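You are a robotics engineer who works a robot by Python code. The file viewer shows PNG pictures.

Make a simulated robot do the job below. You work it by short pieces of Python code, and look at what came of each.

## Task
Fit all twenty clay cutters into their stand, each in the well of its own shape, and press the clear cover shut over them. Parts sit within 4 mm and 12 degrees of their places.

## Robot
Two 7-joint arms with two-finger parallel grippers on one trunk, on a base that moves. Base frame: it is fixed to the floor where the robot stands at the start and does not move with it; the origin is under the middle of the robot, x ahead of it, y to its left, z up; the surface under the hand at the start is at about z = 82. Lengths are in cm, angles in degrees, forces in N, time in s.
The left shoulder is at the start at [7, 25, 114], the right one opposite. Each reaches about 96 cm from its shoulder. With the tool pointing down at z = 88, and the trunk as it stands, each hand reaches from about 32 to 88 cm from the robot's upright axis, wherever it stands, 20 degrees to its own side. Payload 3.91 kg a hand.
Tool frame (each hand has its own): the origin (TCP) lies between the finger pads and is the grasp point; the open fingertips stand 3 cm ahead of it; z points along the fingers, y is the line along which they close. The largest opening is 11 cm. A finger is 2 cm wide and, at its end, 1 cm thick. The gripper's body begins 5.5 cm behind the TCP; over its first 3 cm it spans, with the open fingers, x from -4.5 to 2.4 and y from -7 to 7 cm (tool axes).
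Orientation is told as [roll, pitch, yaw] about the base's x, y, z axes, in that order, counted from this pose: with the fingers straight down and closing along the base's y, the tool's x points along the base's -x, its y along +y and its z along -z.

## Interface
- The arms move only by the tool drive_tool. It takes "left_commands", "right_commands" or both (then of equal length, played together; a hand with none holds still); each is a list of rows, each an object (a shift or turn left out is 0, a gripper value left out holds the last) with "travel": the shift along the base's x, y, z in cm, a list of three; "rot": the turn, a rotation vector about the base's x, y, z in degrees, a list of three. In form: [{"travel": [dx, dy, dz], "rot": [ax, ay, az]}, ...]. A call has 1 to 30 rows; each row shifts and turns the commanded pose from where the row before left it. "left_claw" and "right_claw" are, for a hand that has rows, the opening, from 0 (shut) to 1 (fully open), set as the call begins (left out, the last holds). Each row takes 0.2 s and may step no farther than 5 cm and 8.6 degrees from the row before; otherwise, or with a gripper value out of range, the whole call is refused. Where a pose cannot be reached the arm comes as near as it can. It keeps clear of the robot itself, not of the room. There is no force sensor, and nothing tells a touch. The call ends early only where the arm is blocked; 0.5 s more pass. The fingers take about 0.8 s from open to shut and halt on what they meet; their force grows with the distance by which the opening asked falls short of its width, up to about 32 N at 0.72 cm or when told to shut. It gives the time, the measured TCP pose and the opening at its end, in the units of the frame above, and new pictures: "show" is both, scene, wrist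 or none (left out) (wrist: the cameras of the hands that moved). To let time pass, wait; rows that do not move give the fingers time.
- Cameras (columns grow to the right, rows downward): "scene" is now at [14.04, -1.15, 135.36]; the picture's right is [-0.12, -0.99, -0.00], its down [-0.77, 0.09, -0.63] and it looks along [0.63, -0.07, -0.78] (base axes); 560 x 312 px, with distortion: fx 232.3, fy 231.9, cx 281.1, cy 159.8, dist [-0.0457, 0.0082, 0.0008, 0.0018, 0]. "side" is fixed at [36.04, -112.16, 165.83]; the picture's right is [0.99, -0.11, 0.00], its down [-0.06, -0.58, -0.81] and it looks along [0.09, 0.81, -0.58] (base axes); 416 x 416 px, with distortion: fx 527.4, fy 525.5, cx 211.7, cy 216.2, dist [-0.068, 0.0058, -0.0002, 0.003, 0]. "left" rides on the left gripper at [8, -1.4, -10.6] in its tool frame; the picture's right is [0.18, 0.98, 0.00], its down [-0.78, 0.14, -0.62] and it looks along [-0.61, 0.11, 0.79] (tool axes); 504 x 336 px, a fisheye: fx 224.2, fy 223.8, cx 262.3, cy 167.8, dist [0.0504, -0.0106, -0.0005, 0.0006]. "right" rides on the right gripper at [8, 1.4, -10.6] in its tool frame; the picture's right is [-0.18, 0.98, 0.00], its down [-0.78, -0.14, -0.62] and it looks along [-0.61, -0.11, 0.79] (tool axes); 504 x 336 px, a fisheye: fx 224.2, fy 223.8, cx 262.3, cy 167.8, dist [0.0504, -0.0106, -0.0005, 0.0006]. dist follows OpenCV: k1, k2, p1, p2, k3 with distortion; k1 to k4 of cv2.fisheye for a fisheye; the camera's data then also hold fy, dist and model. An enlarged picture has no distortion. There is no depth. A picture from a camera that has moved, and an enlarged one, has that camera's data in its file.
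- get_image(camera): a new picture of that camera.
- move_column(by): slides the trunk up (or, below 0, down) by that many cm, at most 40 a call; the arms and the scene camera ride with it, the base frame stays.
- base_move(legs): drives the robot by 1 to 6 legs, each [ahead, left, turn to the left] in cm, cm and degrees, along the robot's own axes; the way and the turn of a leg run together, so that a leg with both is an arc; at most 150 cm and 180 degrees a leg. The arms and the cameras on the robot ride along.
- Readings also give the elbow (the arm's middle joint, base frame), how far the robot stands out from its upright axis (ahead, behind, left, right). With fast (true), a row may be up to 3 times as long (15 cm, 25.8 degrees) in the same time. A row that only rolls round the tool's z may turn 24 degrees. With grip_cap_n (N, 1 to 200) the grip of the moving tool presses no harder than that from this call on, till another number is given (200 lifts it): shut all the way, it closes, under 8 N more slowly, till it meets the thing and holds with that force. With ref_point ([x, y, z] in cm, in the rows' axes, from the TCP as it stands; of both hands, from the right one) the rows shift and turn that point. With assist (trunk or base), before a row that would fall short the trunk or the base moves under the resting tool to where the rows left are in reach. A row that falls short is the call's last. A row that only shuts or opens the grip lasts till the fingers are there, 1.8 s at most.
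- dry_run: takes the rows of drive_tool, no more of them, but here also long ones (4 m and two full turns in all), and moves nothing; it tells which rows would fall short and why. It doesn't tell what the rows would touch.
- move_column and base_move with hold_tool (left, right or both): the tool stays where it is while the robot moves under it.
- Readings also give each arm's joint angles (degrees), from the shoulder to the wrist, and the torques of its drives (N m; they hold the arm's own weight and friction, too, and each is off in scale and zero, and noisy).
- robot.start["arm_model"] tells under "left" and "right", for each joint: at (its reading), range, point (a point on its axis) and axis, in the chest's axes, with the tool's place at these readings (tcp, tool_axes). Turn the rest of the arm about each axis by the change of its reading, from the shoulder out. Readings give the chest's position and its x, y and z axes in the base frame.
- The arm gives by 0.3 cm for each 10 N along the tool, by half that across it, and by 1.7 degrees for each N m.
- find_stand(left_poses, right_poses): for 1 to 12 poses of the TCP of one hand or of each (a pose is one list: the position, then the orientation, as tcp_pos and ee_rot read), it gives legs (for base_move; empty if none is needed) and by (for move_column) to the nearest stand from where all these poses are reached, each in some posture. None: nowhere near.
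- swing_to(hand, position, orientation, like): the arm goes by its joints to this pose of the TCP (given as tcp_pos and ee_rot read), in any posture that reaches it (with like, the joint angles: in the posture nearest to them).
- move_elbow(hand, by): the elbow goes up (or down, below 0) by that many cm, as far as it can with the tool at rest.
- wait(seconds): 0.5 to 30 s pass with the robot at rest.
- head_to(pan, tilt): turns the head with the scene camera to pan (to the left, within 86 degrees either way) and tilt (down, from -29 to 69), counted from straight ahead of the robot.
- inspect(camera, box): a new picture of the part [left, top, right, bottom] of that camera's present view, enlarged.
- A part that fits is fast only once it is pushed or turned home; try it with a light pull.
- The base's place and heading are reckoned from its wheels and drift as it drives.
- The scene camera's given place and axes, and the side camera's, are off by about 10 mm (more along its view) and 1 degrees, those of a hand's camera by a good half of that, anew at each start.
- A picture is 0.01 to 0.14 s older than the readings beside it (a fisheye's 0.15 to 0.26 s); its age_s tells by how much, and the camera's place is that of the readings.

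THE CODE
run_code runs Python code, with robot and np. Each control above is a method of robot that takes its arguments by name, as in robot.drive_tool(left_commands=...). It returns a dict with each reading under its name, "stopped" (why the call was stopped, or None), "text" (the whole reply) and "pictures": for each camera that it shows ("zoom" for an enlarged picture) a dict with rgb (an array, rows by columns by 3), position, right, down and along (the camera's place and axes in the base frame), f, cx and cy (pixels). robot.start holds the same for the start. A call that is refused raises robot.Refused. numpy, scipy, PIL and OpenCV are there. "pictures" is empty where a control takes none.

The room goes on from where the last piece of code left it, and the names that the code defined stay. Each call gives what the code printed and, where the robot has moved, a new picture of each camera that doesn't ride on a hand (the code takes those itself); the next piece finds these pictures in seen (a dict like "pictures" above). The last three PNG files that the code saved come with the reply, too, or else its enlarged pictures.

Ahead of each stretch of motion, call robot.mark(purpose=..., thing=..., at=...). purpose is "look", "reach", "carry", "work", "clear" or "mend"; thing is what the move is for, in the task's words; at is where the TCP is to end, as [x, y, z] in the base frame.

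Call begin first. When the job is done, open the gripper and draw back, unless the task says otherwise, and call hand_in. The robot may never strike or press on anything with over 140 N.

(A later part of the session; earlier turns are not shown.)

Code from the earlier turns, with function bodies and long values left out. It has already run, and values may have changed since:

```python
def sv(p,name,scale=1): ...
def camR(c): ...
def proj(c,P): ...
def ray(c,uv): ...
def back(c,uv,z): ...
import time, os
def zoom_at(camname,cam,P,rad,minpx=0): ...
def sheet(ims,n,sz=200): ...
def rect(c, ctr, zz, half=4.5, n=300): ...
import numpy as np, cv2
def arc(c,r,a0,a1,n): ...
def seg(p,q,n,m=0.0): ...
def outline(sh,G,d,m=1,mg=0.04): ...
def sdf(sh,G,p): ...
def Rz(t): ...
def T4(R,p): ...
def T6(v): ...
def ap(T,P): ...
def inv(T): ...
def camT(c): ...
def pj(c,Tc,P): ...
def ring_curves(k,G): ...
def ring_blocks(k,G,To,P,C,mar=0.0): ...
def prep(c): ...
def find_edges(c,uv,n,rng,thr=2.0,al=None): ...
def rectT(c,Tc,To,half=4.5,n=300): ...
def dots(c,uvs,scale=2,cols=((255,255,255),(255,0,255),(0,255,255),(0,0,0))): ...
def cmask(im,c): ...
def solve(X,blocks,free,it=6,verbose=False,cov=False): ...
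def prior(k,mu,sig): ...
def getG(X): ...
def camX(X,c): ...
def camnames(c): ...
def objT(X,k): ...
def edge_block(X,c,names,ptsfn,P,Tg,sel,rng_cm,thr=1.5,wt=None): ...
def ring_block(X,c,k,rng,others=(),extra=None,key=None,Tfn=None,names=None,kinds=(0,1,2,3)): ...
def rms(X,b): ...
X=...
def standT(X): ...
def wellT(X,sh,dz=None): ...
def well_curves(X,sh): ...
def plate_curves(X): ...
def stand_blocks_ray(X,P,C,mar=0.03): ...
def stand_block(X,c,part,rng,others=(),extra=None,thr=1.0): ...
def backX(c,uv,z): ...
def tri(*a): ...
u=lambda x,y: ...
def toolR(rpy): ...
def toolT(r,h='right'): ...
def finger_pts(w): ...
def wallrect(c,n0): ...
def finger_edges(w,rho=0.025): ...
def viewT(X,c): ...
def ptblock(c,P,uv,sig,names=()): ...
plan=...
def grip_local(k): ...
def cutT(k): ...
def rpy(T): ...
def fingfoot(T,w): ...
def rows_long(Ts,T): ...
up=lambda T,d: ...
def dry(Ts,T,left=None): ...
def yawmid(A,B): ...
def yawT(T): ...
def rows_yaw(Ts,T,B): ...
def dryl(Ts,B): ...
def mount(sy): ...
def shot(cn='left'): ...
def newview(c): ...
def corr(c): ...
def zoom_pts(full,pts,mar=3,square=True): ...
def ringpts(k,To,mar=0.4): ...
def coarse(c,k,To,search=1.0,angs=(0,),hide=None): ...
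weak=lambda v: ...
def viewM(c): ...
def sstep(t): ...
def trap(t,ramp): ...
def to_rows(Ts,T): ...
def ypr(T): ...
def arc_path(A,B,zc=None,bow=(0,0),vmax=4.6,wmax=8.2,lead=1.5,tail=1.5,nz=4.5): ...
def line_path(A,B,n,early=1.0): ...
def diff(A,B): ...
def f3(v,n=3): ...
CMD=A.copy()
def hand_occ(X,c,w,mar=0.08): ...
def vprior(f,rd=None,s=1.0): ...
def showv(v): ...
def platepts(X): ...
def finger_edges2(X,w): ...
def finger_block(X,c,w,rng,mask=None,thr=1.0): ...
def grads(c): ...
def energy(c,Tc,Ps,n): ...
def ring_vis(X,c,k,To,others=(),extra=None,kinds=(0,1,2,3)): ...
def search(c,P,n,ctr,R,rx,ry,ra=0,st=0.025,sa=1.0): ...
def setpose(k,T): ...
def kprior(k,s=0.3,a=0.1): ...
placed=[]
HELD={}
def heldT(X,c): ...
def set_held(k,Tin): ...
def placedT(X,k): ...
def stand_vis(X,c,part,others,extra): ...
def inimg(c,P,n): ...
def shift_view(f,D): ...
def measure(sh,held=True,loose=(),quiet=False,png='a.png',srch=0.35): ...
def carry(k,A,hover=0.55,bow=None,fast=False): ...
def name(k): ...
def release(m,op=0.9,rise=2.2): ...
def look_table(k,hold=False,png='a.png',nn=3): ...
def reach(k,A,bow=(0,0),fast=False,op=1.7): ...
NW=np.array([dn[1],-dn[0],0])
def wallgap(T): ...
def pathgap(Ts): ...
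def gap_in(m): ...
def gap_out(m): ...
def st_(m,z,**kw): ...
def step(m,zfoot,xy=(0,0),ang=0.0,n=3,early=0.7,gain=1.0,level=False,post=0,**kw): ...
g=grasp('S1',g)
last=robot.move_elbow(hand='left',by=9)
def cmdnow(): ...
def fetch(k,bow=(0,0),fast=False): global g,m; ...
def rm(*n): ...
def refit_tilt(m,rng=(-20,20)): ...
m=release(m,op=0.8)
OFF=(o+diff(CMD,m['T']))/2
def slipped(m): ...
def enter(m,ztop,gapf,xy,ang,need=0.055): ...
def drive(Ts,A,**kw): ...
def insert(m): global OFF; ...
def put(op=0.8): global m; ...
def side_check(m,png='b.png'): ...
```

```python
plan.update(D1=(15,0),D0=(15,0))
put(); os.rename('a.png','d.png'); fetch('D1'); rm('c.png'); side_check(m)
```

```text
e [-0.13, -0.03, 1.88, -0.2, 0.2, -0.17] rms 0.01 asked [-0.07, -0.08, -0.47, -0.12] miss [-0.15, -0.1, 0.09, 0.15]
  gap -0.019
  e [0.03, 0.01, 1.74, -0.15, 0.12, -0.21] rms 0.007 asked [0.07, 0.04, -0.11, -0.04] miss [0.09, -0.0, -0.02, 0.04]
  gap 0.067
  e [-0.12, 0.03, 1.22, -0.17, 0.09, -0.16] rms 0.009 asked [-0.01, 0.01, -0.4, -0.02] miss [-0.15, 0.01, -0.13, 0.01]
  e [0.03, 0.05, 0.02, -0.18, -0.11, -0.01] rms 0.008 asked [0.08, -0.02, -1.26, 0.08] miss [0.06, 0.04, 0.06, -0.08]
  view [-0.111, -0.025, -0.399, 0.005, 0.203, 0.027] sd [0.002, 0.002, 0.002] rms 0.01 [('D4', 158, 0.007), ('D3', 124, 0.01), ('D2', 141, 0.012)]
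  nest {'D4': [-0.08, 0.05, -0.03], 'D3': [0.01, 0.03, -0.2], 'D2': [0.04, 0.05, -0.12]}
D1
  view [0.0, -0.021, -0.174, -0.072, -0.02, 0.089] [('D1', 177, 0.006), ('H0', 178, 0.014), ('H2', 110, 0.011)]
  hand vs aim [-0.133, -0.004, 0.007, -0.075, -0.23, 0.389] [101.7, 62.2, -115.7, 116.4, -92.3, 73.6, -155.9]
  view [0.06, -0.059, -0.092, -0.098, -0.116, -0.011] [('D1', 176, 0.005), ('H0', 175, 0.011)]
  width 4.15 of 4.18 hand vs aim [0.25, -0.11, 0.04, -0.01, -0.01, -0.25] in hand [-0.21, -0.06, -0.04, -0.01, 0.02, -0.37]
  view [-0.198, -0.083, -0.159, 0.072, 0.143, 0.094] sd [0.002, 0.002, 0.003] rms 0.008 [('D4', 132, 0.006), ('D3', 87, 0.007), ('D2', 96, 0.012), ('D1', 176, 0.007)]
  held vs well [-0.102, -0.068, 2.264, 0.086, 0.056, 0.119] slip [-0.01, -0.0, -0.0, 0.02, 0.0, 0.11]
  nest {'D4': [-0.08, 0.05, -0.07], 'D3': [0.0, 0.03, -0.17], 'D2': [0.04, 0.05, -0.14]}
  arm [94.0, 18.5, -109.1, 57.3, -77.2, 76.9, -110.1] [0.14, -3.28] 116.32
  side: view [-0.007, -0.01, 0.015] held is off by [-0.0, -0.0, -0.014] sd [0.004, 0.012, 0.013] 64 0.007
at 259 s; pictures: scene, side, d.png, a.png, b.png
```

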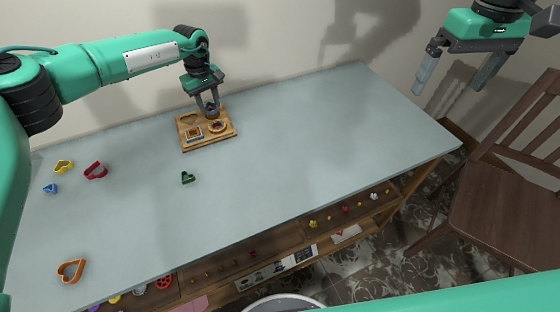

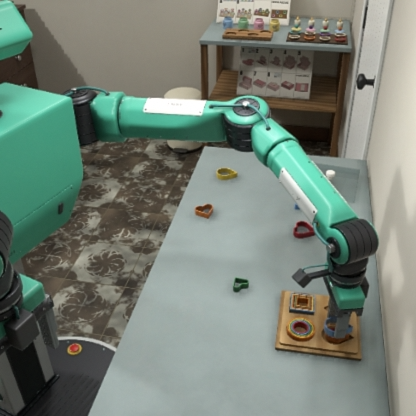

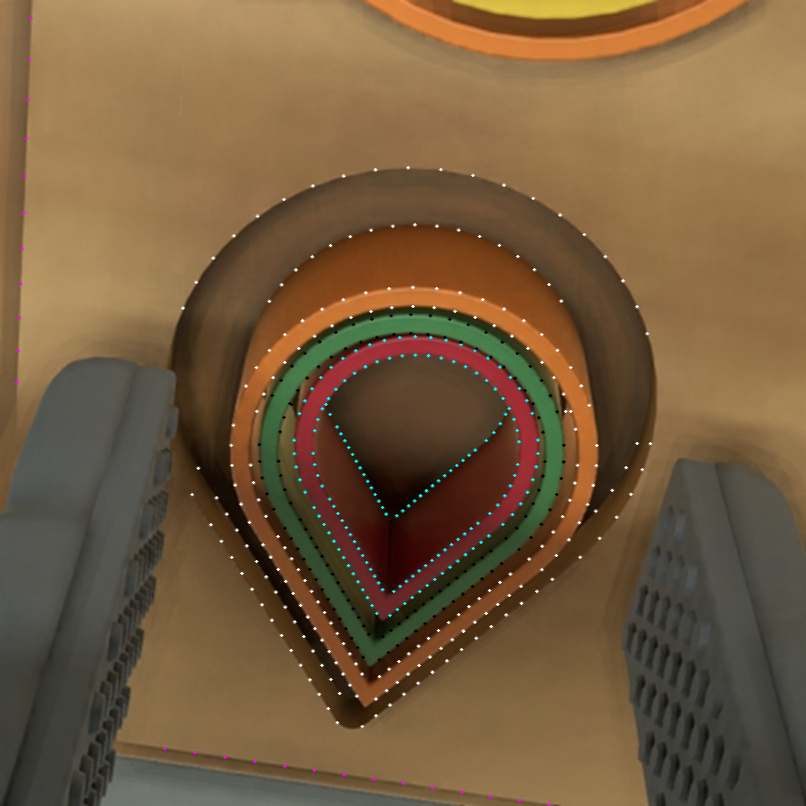

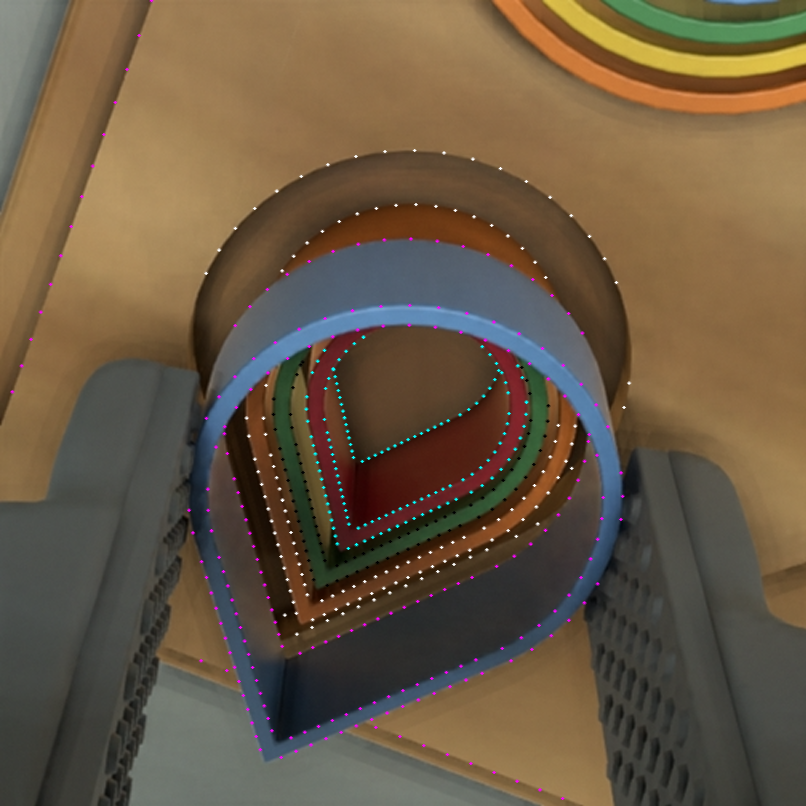

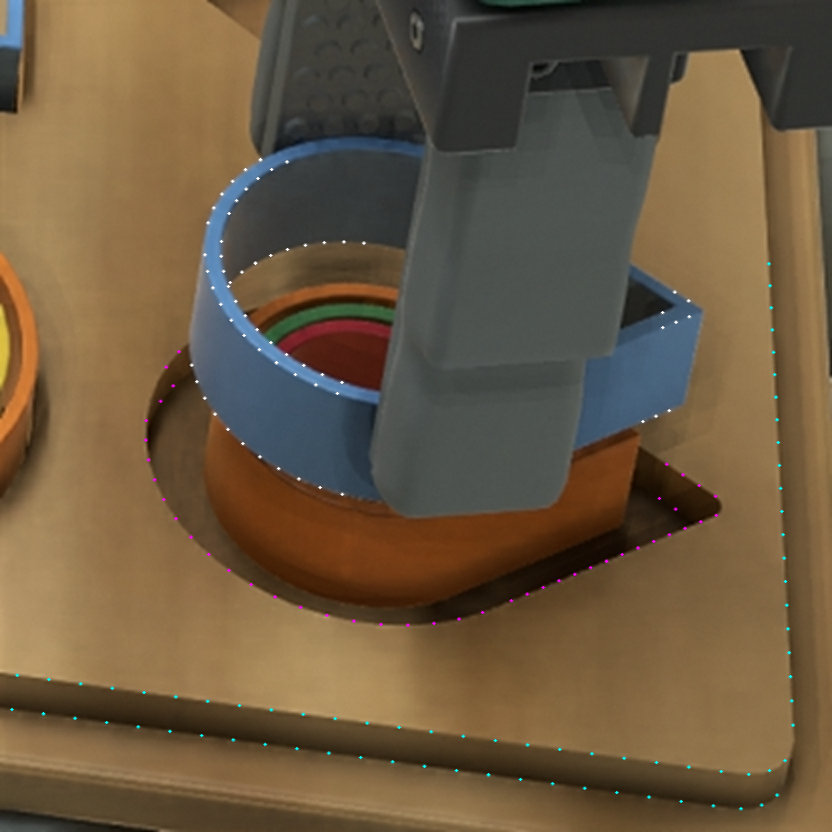

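```python
put(); os.rename('a.png','d.png'); fetch('D0'); rm('c.png'); side_check(m)
```

```text
e [0.16, -0.03, 1.86, 0.14, -0.03, 0.09] rms 0.011 asked [0.1, 0.08, -0.48, -0.12] miss [0.16, -0.05, 0.08, 0.13]
  gap -0.032
  e [0.13, 0.07, 1.73, 0.08, 0.01, 0.01] rms 0.013 asked [-0.07, 0.05, -0.1, -0.09] miss [0.04, 0.06, -0.04, 0.09]
  gap 0.02
  e [0.12, -0.01, 1.73, 0.17, -0.05, -0.01] rms 0.012 asked [-0.05, -0.01, -0.02, -0.06] miss [0.04, -0.07, 0.02, 0.04]
  gap 0.019
  e [-0.05, 0.02, 1.73, 0.13, -0.05, -0.0] rms 0.017 asked [-0.04, 0.03, -0.02, -0.05] miss [-0.13, -0.0, 0.03, 0.05]
  gap 0.034
  e [0.04, 0.08, 1.7, 0.18, 0.02, -0.43] rms 0.014 asked [0.05, 0.02, -0.03, -0.05] miss [0.04, 0.04, -0.01, -0.37]
  gap 0.088
  e [0.03, 0.07, 1.32, 0.08, 0.08, -0.36] rms 0.013 asked [-0.0, -0.01, -0.35, 0.06] miss [-0.01, 0.01, -0.03, 0.08]
  e [0.01, -0.01, 0.03, -0.12, -0.05, -0.38] rms 0.009 asked [-0.02, -0.05, -1.36, 0.18] miss [0.0, -0.03, 0.07, -0.13]
  view [-0.03, 0.041, -0.192, 0.083, 0.158, 0.005] sd [0.002, 0.002, 0.003] rms 0.009 [('D4', 159, 0.004), ('D3', 125, 0.007), ('D2', 123, 0.008), ('D1', 140, 0.01)]
  nest {'D4': [-0.08, 0.06, -0.16], 'D3': [-0.0, 0.04, -0.04], 'D2': [0.02, 0.04, 0.09], 'D1': [0.03, 0.0, -0.37]}
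D0
  view [-0.129, 0.054, -0.155, 0.029, -0.056, 0.008] [('D0', 179, 0.009), ('H0', 164, 0.013)]
  hand vs aim [-0.184, 0.061, -0.015, 0.091, -0.015, 0.095] [111.2, 122.4, -112.2, 116.6, -101.8, 91.4, -147.8]
  view [-0.025, -0.121, -0.133, 0.085, -0.139, 0.056] [('D0', 179, 0.009), ('H0', 159, 0.013)]
  width 4.78 of 4.78 hand vs aim [-0.01, -0.16, -0.07, -0.19, 0.02, 0.08] in hand [0.06, 0.02, 0.07, 0.19, 0.02, 0.39]
  view [-0.016, -0.145, -0.152, -0.001, 0.168, -0.038] sd [0.002, 0.002, 0.002] rms 0.008 [('D4', 158, 0.007), ('D3', 110, 0.008), ('D2', 90, 0.009), ('D1', 97, 0.008), ('D0', 177, 0.007)]
  held vs well [-0.065, -0.091, 2.115, -0.135, 0.501, 0.114] slip [-0.0, -0.01, -0.0, -0.07, 0.26, 0.03]
  nest {'D4': [-0.08, 0.06, -0.2], 'D3': [-0.0, 0.03, -0.08], 'D2': [0.02, 0.04, 0.05], 'D1': [0.03, 0.0, -0.34]}
  arm [94.2, 18.7, -109.7, 57.9, -76.5, 76.3, -110.7] [-0.74, -3.26] 116.35
  side: view [-0.002, -0.004, 0.008] held is off by [0.024, -0.0, 0.091] sd [0.004, 0.012, 0.013] 79 0.012
at 283 s; pictures: scene, side, d.png, a.png, b.png
```

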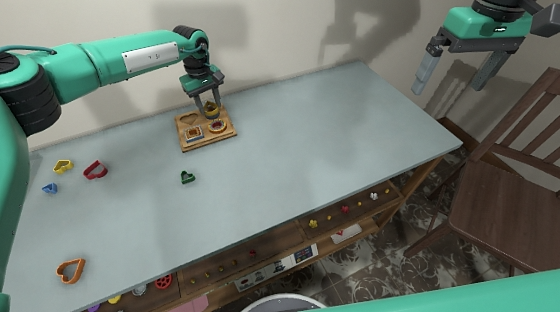

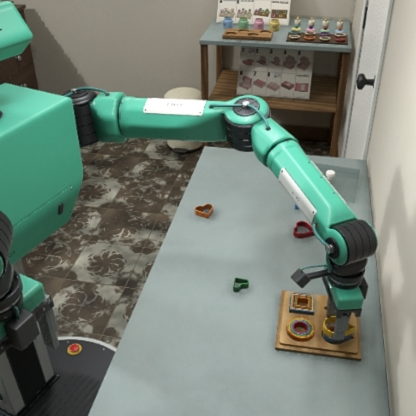

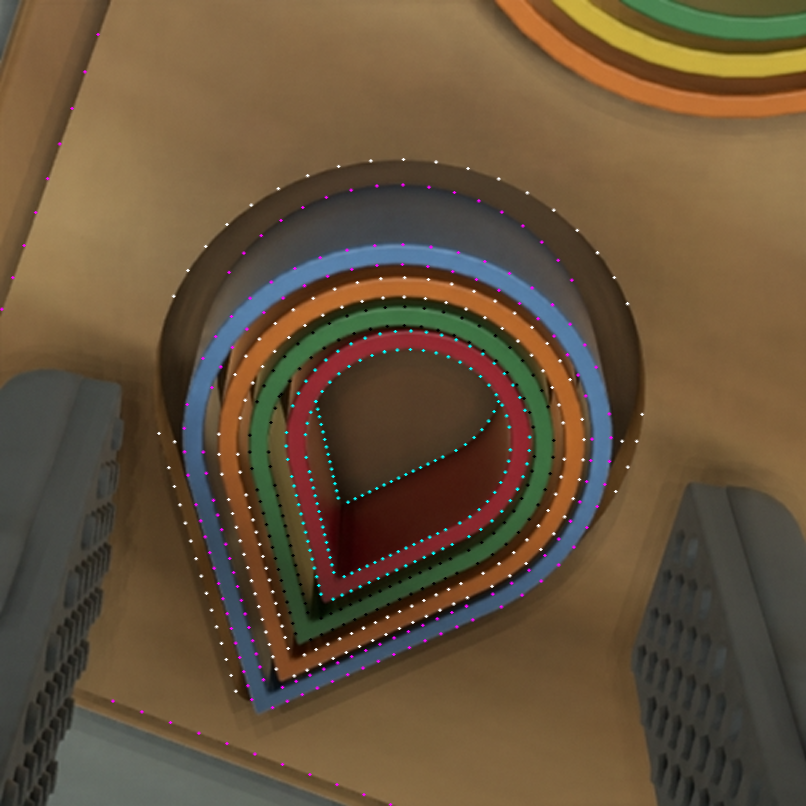

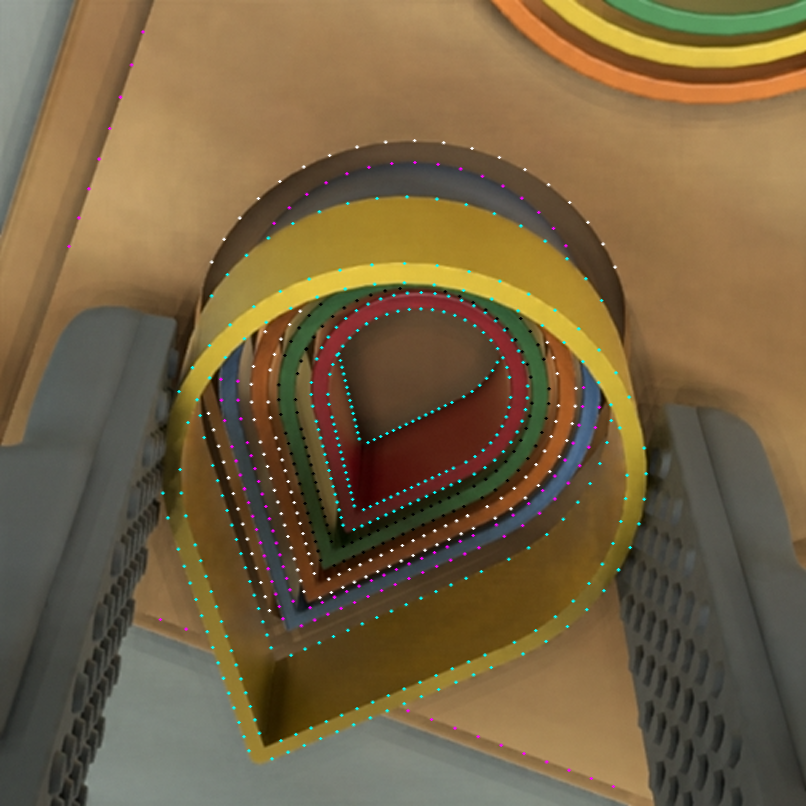

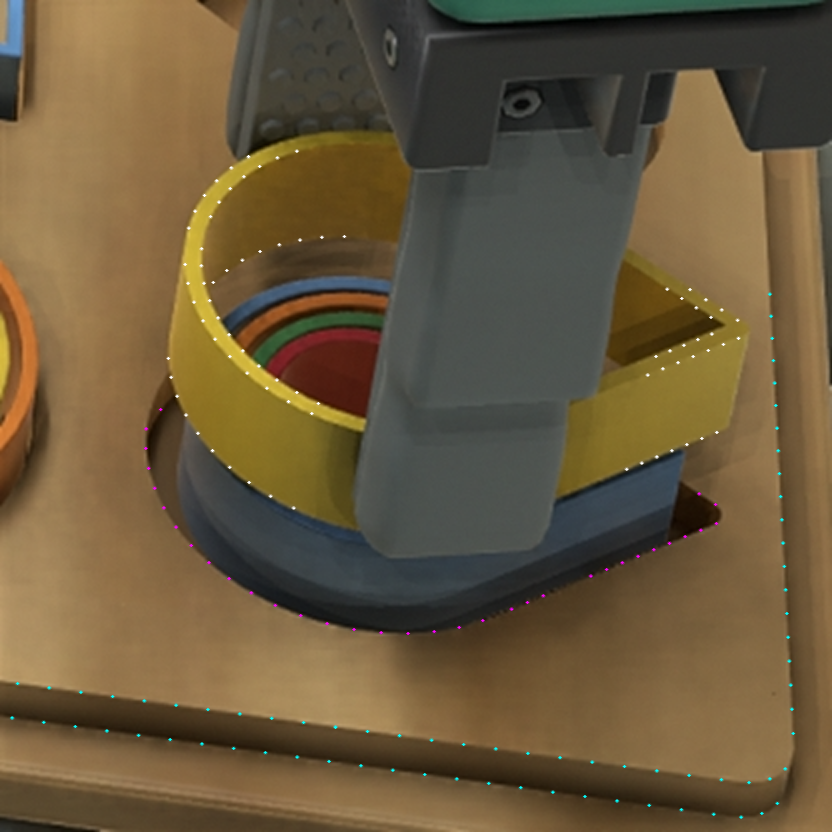

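```python
rm('d.png','b.png'); put(0.7)
```

```text
e [0.01, -0.02, 1.82, -0.16, 0.36, 0.03] rms 0.008 asked [0.06, 0.06, -0.33, -0.22] miss [0.0, 0.0, 0.03, 0.21]
  gap 0.091
  e [-0.01, 0.07, 1.32, -0.17, 0.21, 0.02] rms 0.009 asked [0.0, 0.01, -0.47, -0.08] miss [-0.03, 0.08, -0.02, 0.07]
  e [0.06, 0.03, 0.8, -0.23, 0.5, -0.06] rms 0.031 asked [0.01, -0.05, -0.52, -0.01] miss [0.07, 0.0, -0.01, 0.03]
  gap 0.061
  e [-0.06, 0.02, 0.4, -0.44, 0.57, 0.02] rms 0.028 asked [-0.02, -0.01, -0.43, 0.01] miss [-0.09, 0.02, 0.04, 0.02]
  e [0.0, -0.03, 0.04, -0.15, 0.12, -0.2] rms 0.034 asked [0.04, -0.02, -0.4, -0.01] miss [0.0, -0.05, 0.04, -0.01]
  view [-0.213, -0.101, -0.236, 0.037, 0.277, -0.028] sd [0.002, 0.002, 0.002] rms 0.007 [('D4', 157, 0.005), ('D3', 125, 0.006), ('D2', 124, 0.007), ('D1', 125, 0.007), ('D0', 126, 0.01)]
  nest {'D4': [-0.08, 0.06, -0.08], 'D3': [0.0, 0.03, -0.16], 'D2': [0.02, -0.05, -0.18], 'D1': [-0.0, 0.01, -0.1], 'D0': [0.03, -0.01, -0.54]}
at 291 s; pictures: scene, side, c.png, a.png
```

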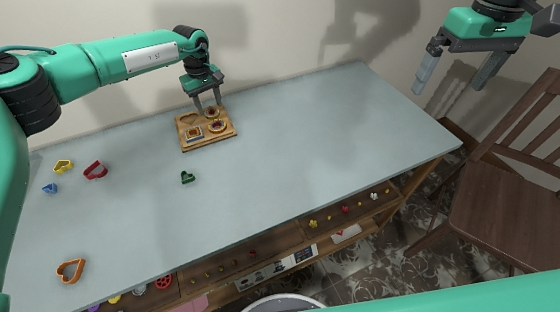

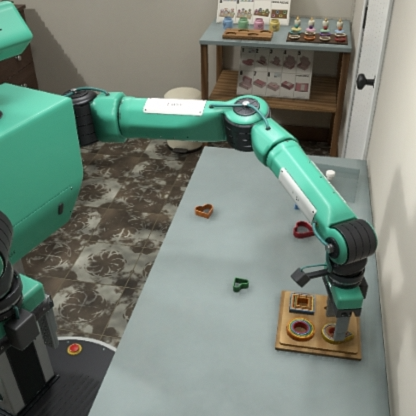

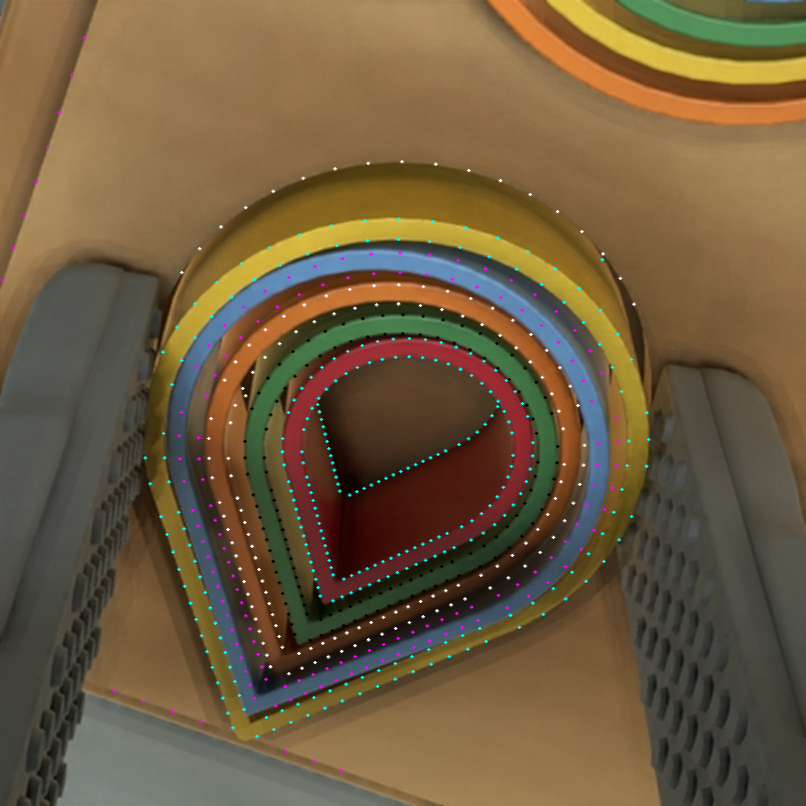

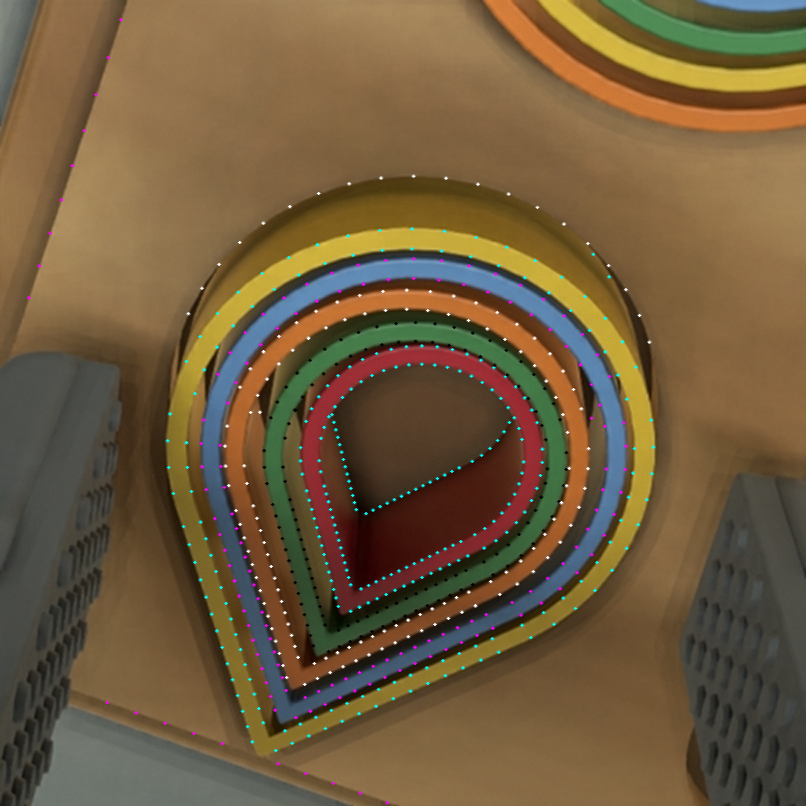

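```python
rm('c.png'); fetch('H4'); os.rename('b.png','d.png'); side_check(m)
```

```text
H4
  view [-0.152, 0.085, -0.103, 0.03, 0.101, 0.036] [('H4', 172, 0.011), ('H2', 178, 0.007), ('H0', 174, 0.014)]
  hand vs aim [0.129, 0.058, 0.084, 0.241, 0.412, -0.384] [107.2, 77.2, -121.6, 88.9, -85.8, 75.6, 35.6]
  view [-0.211, -0.075, -0.107, -0.199, -0.025, -0.025] [('H4', 155, 0.009), ('H2', 179, 0.007), ('H0', 174, 0.014)]
  width 2.77 of 2.79 hand vs aim [-0.09, -0.0, -0.05, -0.42, 0.09, 0.11] in hand [-0.14, -0.13, 0.04, -0.34, -0.27, -0.29]
  view [-0.1, -0.233, -0.116, 0.01, 0.15, -0.01] sd [0.002, 0.002, 0.002] rms 0.01 [('H4', 155, 0.006)]
  held vs well [0.065, -0.065, 1.181, -0.305, -0.238, -0.193] slip [-0.0, -0.01, -0.0, -0.04, -0.08, -0.17]
  arm [93.0, 26.9, -107.9, 62.0, -79.9, 76.5, -87.0] [0.53, -2.52] 115.5
  side: view [0.015, 0.058, -0.051] held is off by [-0.067, -0.0, 0.045] sd [0.008, 0.012, 0.013] 44 0.005
at 306 s; pictures: scene, side, d.png, a.png, b.png
```

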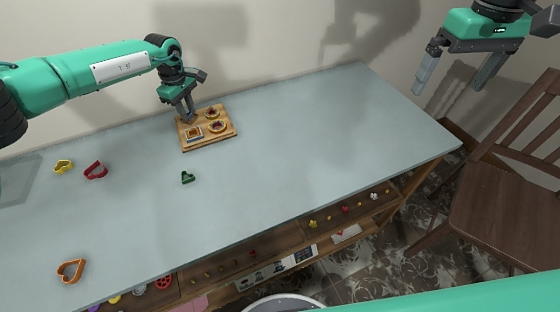

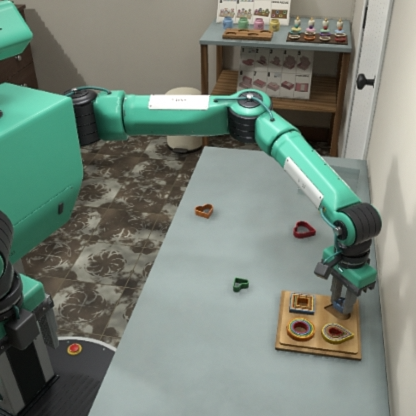

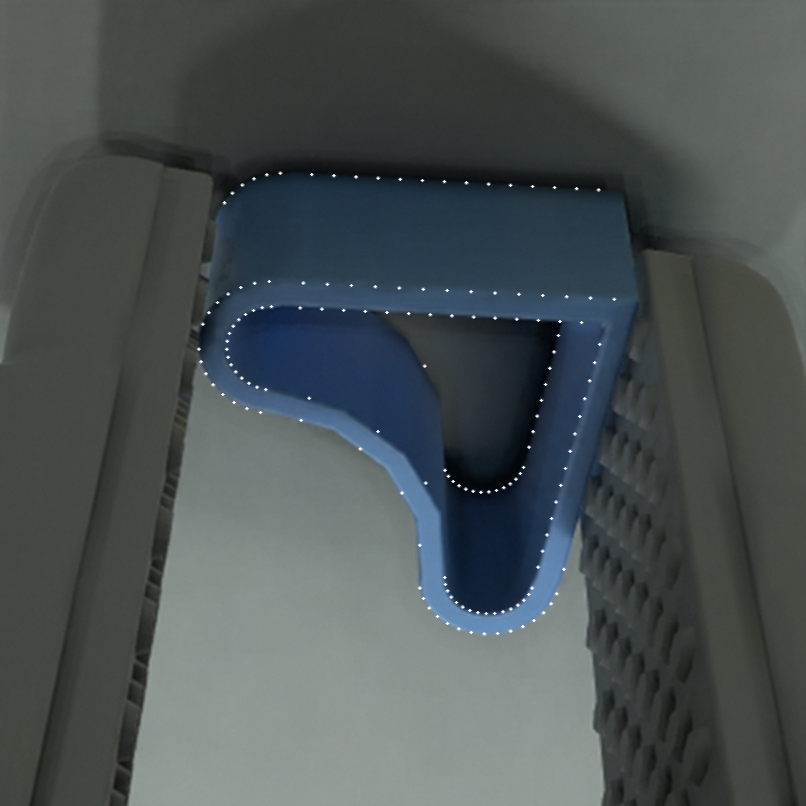

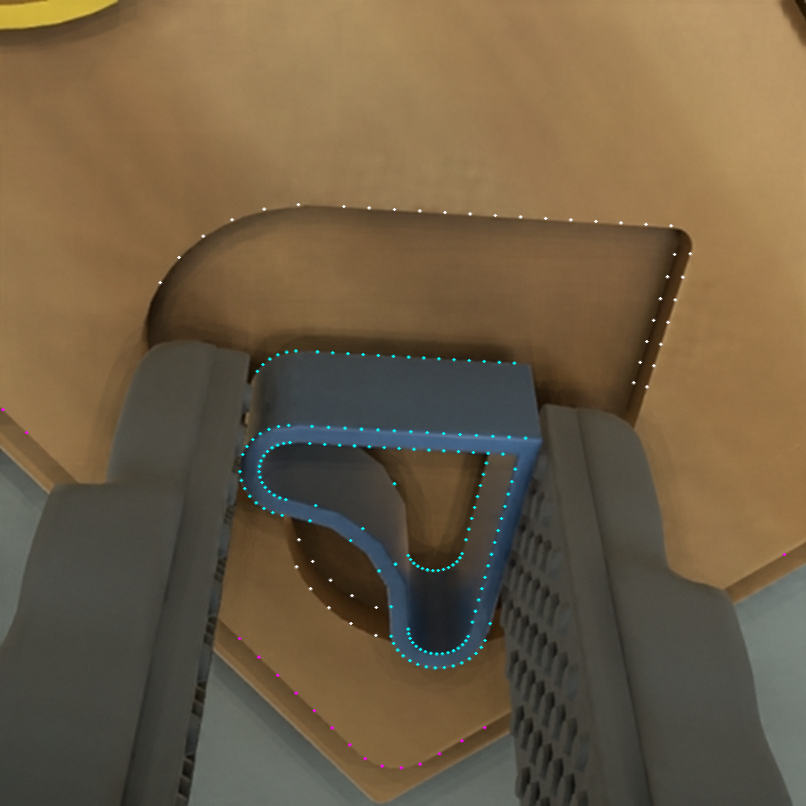

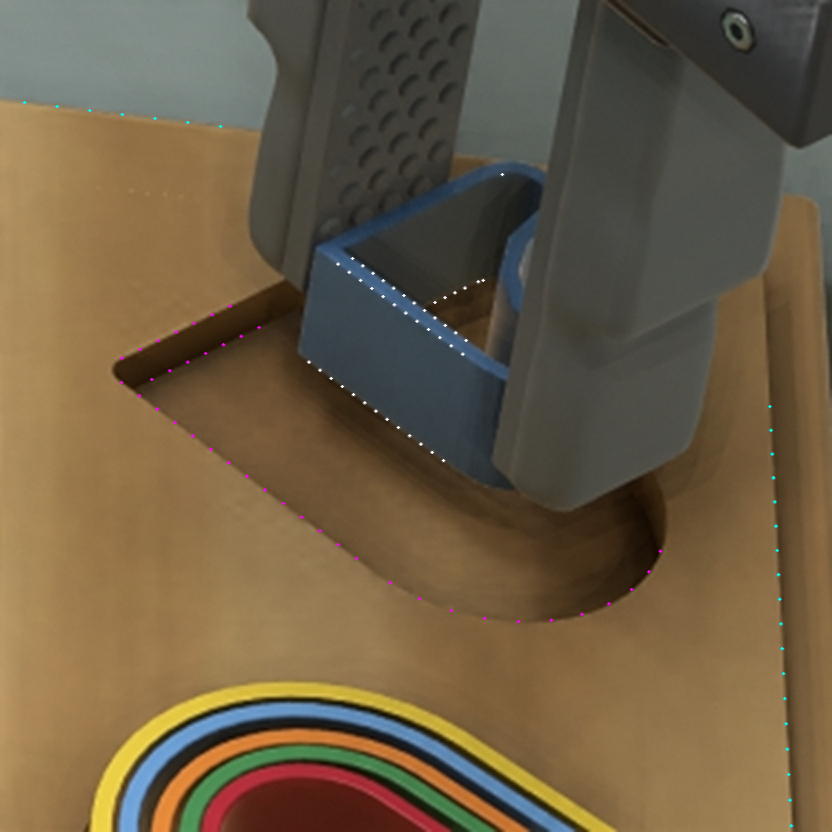

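```python
rm('d.png'); put(); os.rename('a.png','d.png'); fetch('H3'); rm('c.png'); side_check(m)
```

```text
e [-0.14, 0.09, 0.04, -0.18, -0.25, -0.17] rms 0.006 asked [-0.05, 0.05, -1.22, 0.1] miss [-0.16, 0.1, 0.08, -0.1]
  e [0.01, 0.0, 0.04, -0.12, -0.18, -0.12] rms 0.006 asked [0.11, -0.07, 0.03, 0.09] miss [0.04, -0.01, -0.03, -0.07]
  view [-0.196, -0.029, -0.142, 0.029, 0.194, 0.018] sd [0.002, 0.002, 0.002] rms 0.01 [('H4', 170, 0.008)]
  nest {'H4': [0.03, 0.0, -0.11]}
H3
  view [-0.169, 0.014, -0.024, 0.199, 0.096, 0.01] [('H3', 178, 0.01)]
  hand vs aim [-0.035, 0.1, -0.059, -0.05, 0.077, 0.17] [98.6, 46.9, -112.1, 115.0, -91.5, 72.9, -102.3]
  view [0.049, 0.006, -0.203, -0.015, 0.083, -0.015] [('H3', 161, 0.009)]
  width 3.36 of 3.39 hand vs aim [0.03, -0.07, 0.13, 0.11, -0.14, -0.15] in hand [-0.09, -0.08, -0.13, -0.17, -0.04, -0.08]
  view [-0.089, 0.007, -0.213, 0.133, 0.167, -0.023] sd [0.002, 0.002, 0.002] rms 0.009 [('H4', 100, 0.008), ('H3', 161, 0.008)]
  held vs well [0.166, -0.039, 2.406, -0.184, 0.132, -0.12] slip [0.0, 0.0, 0.0, -0.01, 0.07, -0.0]
  nest {'H4': [0.03, -0.0, -0.18]}
  arm [94.1, 26.9, -107.5, 62.1, -79.5, 77.7, -87.4] [0.47, -2.62] 116.04
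  side: view [-0.014, -0.025, 0.033] held is off by [-0.03, 0.0, 0.019] sd [0.007, 0.012, 0.012] 65 0.009
at 319 s; pictures: scene, side, d.png, a.png, b.png
```

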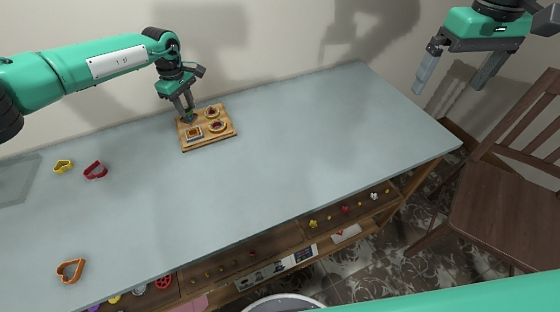

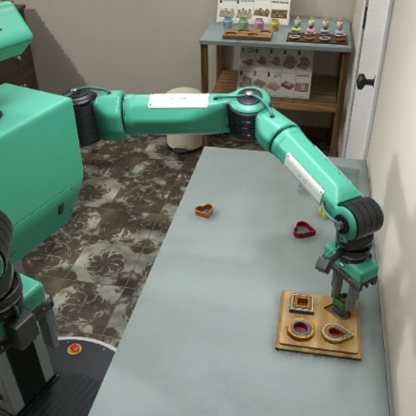

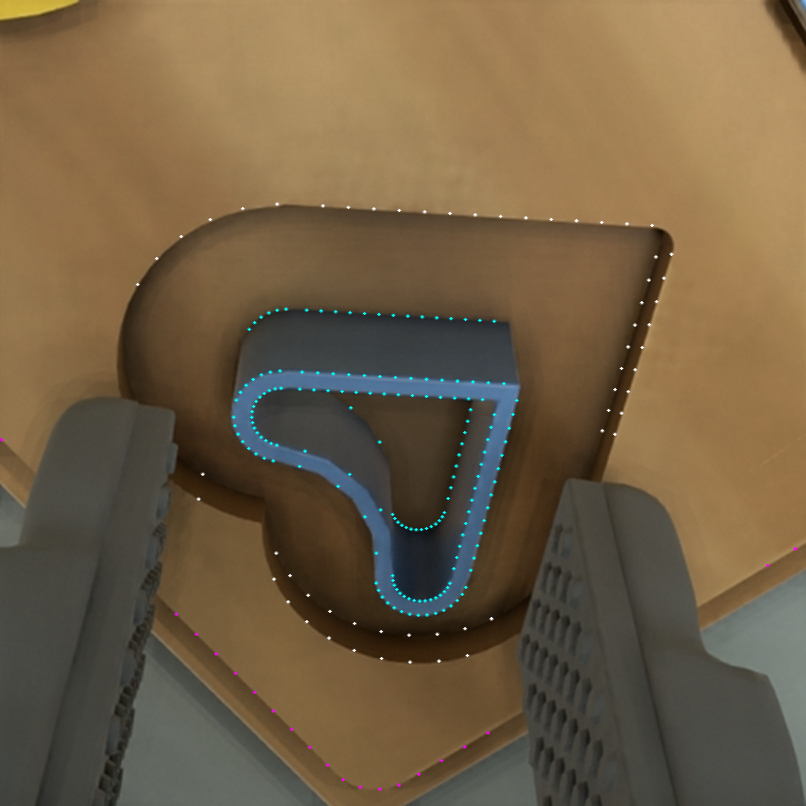

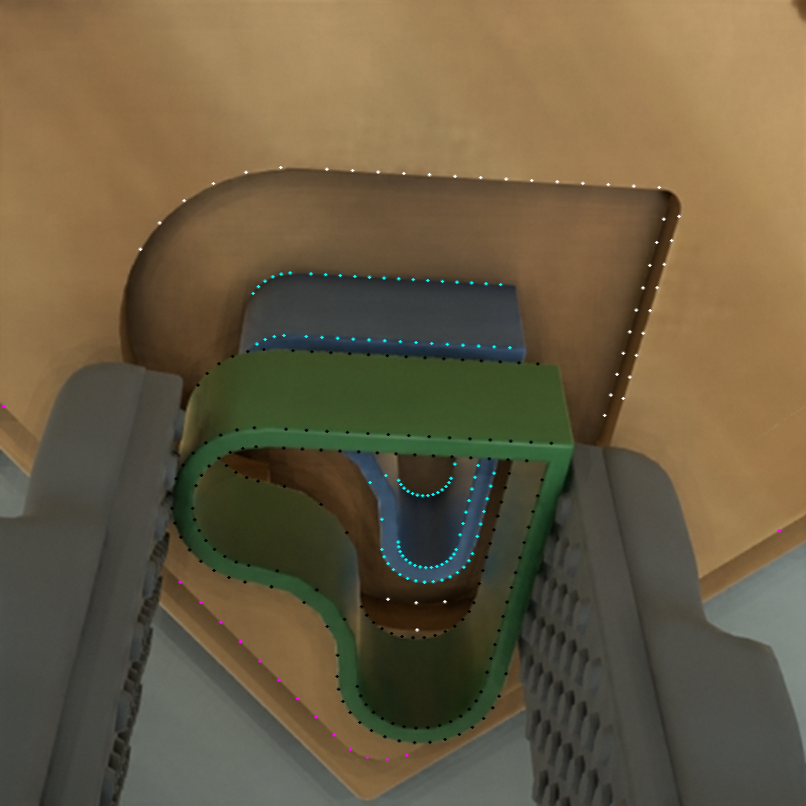

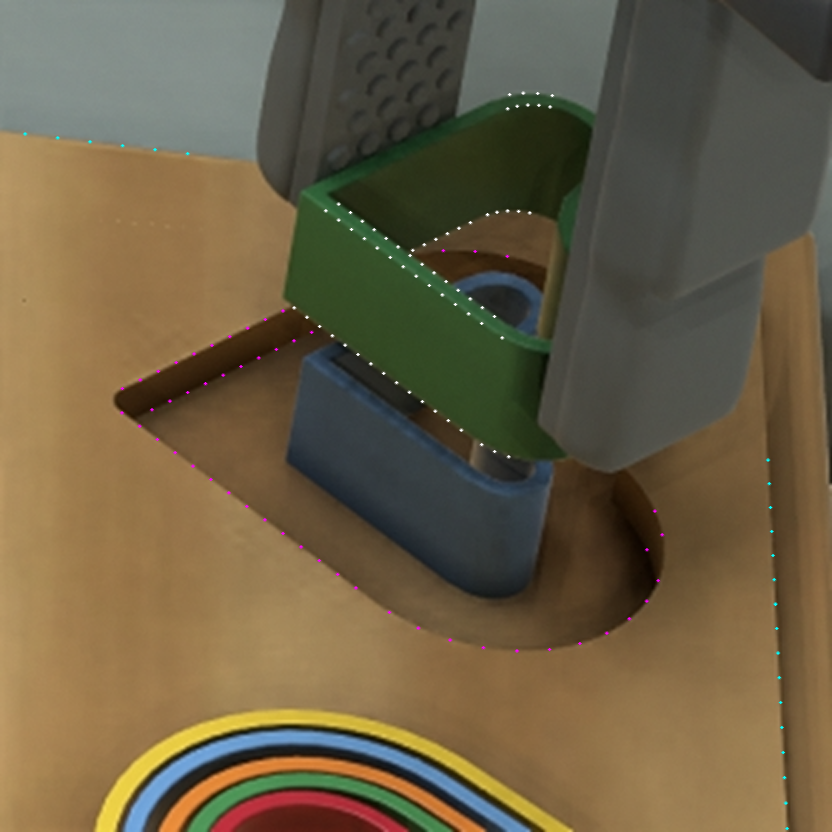

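```python
rm('d.png','b.png'); put()
Tp=cutT('H2')@grip_local('H2')[0]; Tq=wellT(X,'H')@grip_local('H2')[0]
for bw in(0,3,5,7):
    bow=-NW[:2]*bw; a=arc_path(cmdnow(),up(Tp,1.9),91.4,bow,lead=0.7); b=arc_path(Tp,up(Tq,2.2),91.9,bow); print(bw,len(a),pathgap(a),len(b),pathgap(b))
```

```text
e [-0.06, 0.03, 1.58, -0.03, 0.16, -0.05] rms 0.011 asked [-0.1, 0.03, -0.62, -0.03] miss [-0.13, 0.04, -0.2, 0.03]
  gap 0.017
  e [-0.04, 0.0, 1.68, -0.1, 0.13, -0.09] rms 0.008 asked [0.05, -0.02, 0.12, -0.05] miss [-0.03, -0.01, -0.02, 0.05]
  gap 0.04
  e [0.08, 0.01, 1.67, -0.16, 0.19, -0.08] rms 0.009 asked [0.04, -0.0, 0.02, -0.04] miss [0.09, 0.0, -0.03, 0.03]
  gap 0.07
  e [0.03, -0.05, 1.31, -0.2, 0.12, -0.14] rms 0.009 asked [-0.02, -0.0, -0.32, -0.02] miss [-0.04, -0.04, -0.03, 0.05]
  e [0.14, 0.03, 0.03, -0.25, 0.01, -0.22] rms 0.012 asked [-0.02, 0.03, -1.35, 0.07] miss [0.13, 0.02, 0.07, -0.09]
  e [-0.0, -0.01, 0.02, -0.11, -0.07, -0.13] rms 0.008 asked [-0.12, -0.02, 0.03, 0.12] miss [-0.03, -0.0, -0.04, -0.13]
  view [-0.124, -0.112, -0.339, 0.117, 0.164, 0.068] sd [0.002, 0.002, 0.002] rms 0.009 [('H4', 150, 0.006), ('H3', 146, 0.009)]
  nest {'H4': [0.04, 0.01, -0.22], 'H3': [-0.01, -0.03, -0.28]}
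0 30 [-1.4, 1.2] 31 [-1.4, 1.3]
3 30 [1.2, 1.3] 31 [1.2, 1.3]
5 30 [1.2, 1.3] 31 [1.2, 1.3]
7 30 [1.2, 1.3] 31 [1.2, 1.3]
at 328 s; pictures: scene, side, c.png, a.png
```

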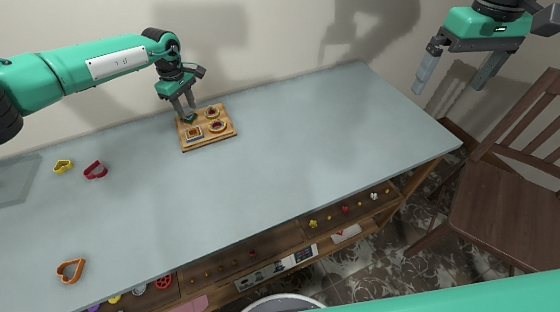

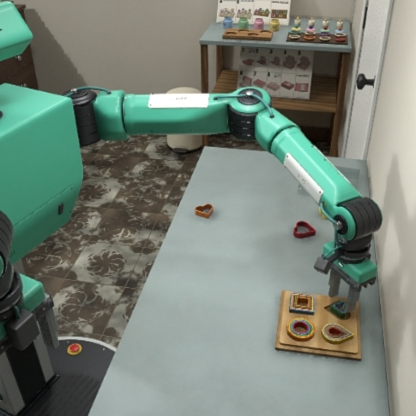

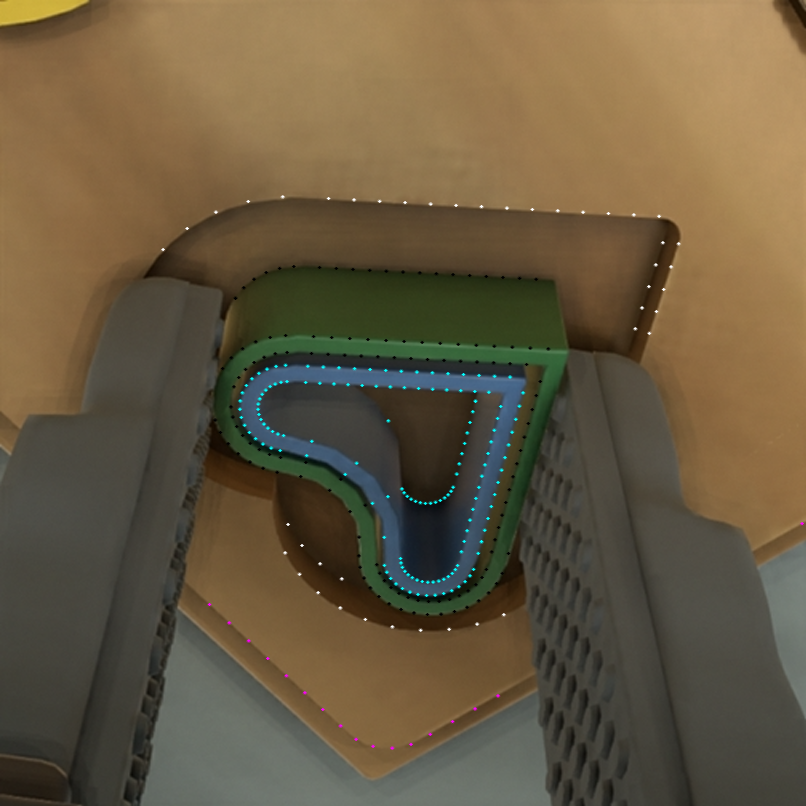

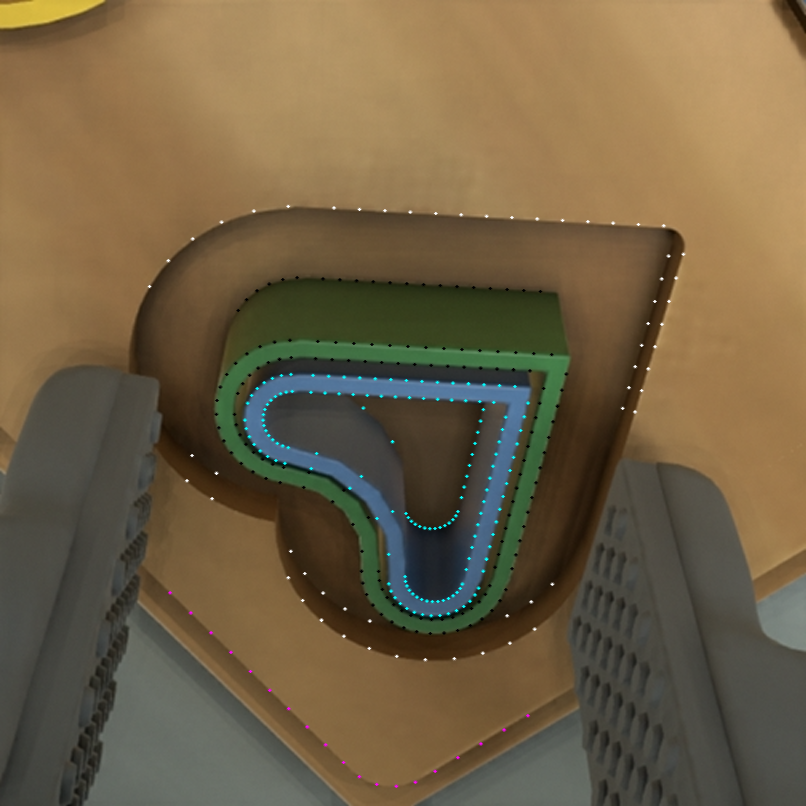

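```python
rm('c.png'); fetch('H2',bow=-NW[:2]*7,fast=True)
c_=zoom_pts(g['f'],np.array([[74.3,13.9,82],[89.3,7.2,84.2],[80,18,84]])) if False else None
```

```text
H2
  view [-0.161, 0.022, -0.036, 0.075, 0.061, -0.09] [('H2', 179, 0.007)]
  hand vs aim [-0.03, -0.132, -0.055, -0.166, 0.304, -0.287] [102.6, 66.6, -120.3, 75.4, -79.8, 73.3, 87.5]
  view [-0.026, -0.068, -0.142, 0.008, -0.026, 0.047] [('H2', 166, 0.007)]
  width 3.95 of 3.99 hand vs aim [0.09, 0.06, 0.09, 0.06, 0.16, 0.27] in hand [-0.08, -0.06, -0.09, 0.08, 0.15, -0.33]
  view [-0.062, -0.063, -0.174, 0.046, 0.341, -0.055] sd [0.002, 0.002, 0.002] rms 0.01 [('H4', 94, 0.009), ('H3', 87, 0.01), ('H2', 167, 0.006)]
  held vs well [-0.104, -0.129, 2.25, -0.081, -0.413, -0.039] slip [-0.0, 0.01, 0.0, 0.05, -0.19, -0.15]
  nest {'H4': [0.04, 0.01, -0.2], 'H3': [-0.0, -0.04, -0.28]}
  arm [94.6, 27.4, -108.2, 63.7, -79.6, 76.7, -85.9] [-0.03, -2.41] 116.16
at 342 s; pictures: scene, side, b.png, a.png
```

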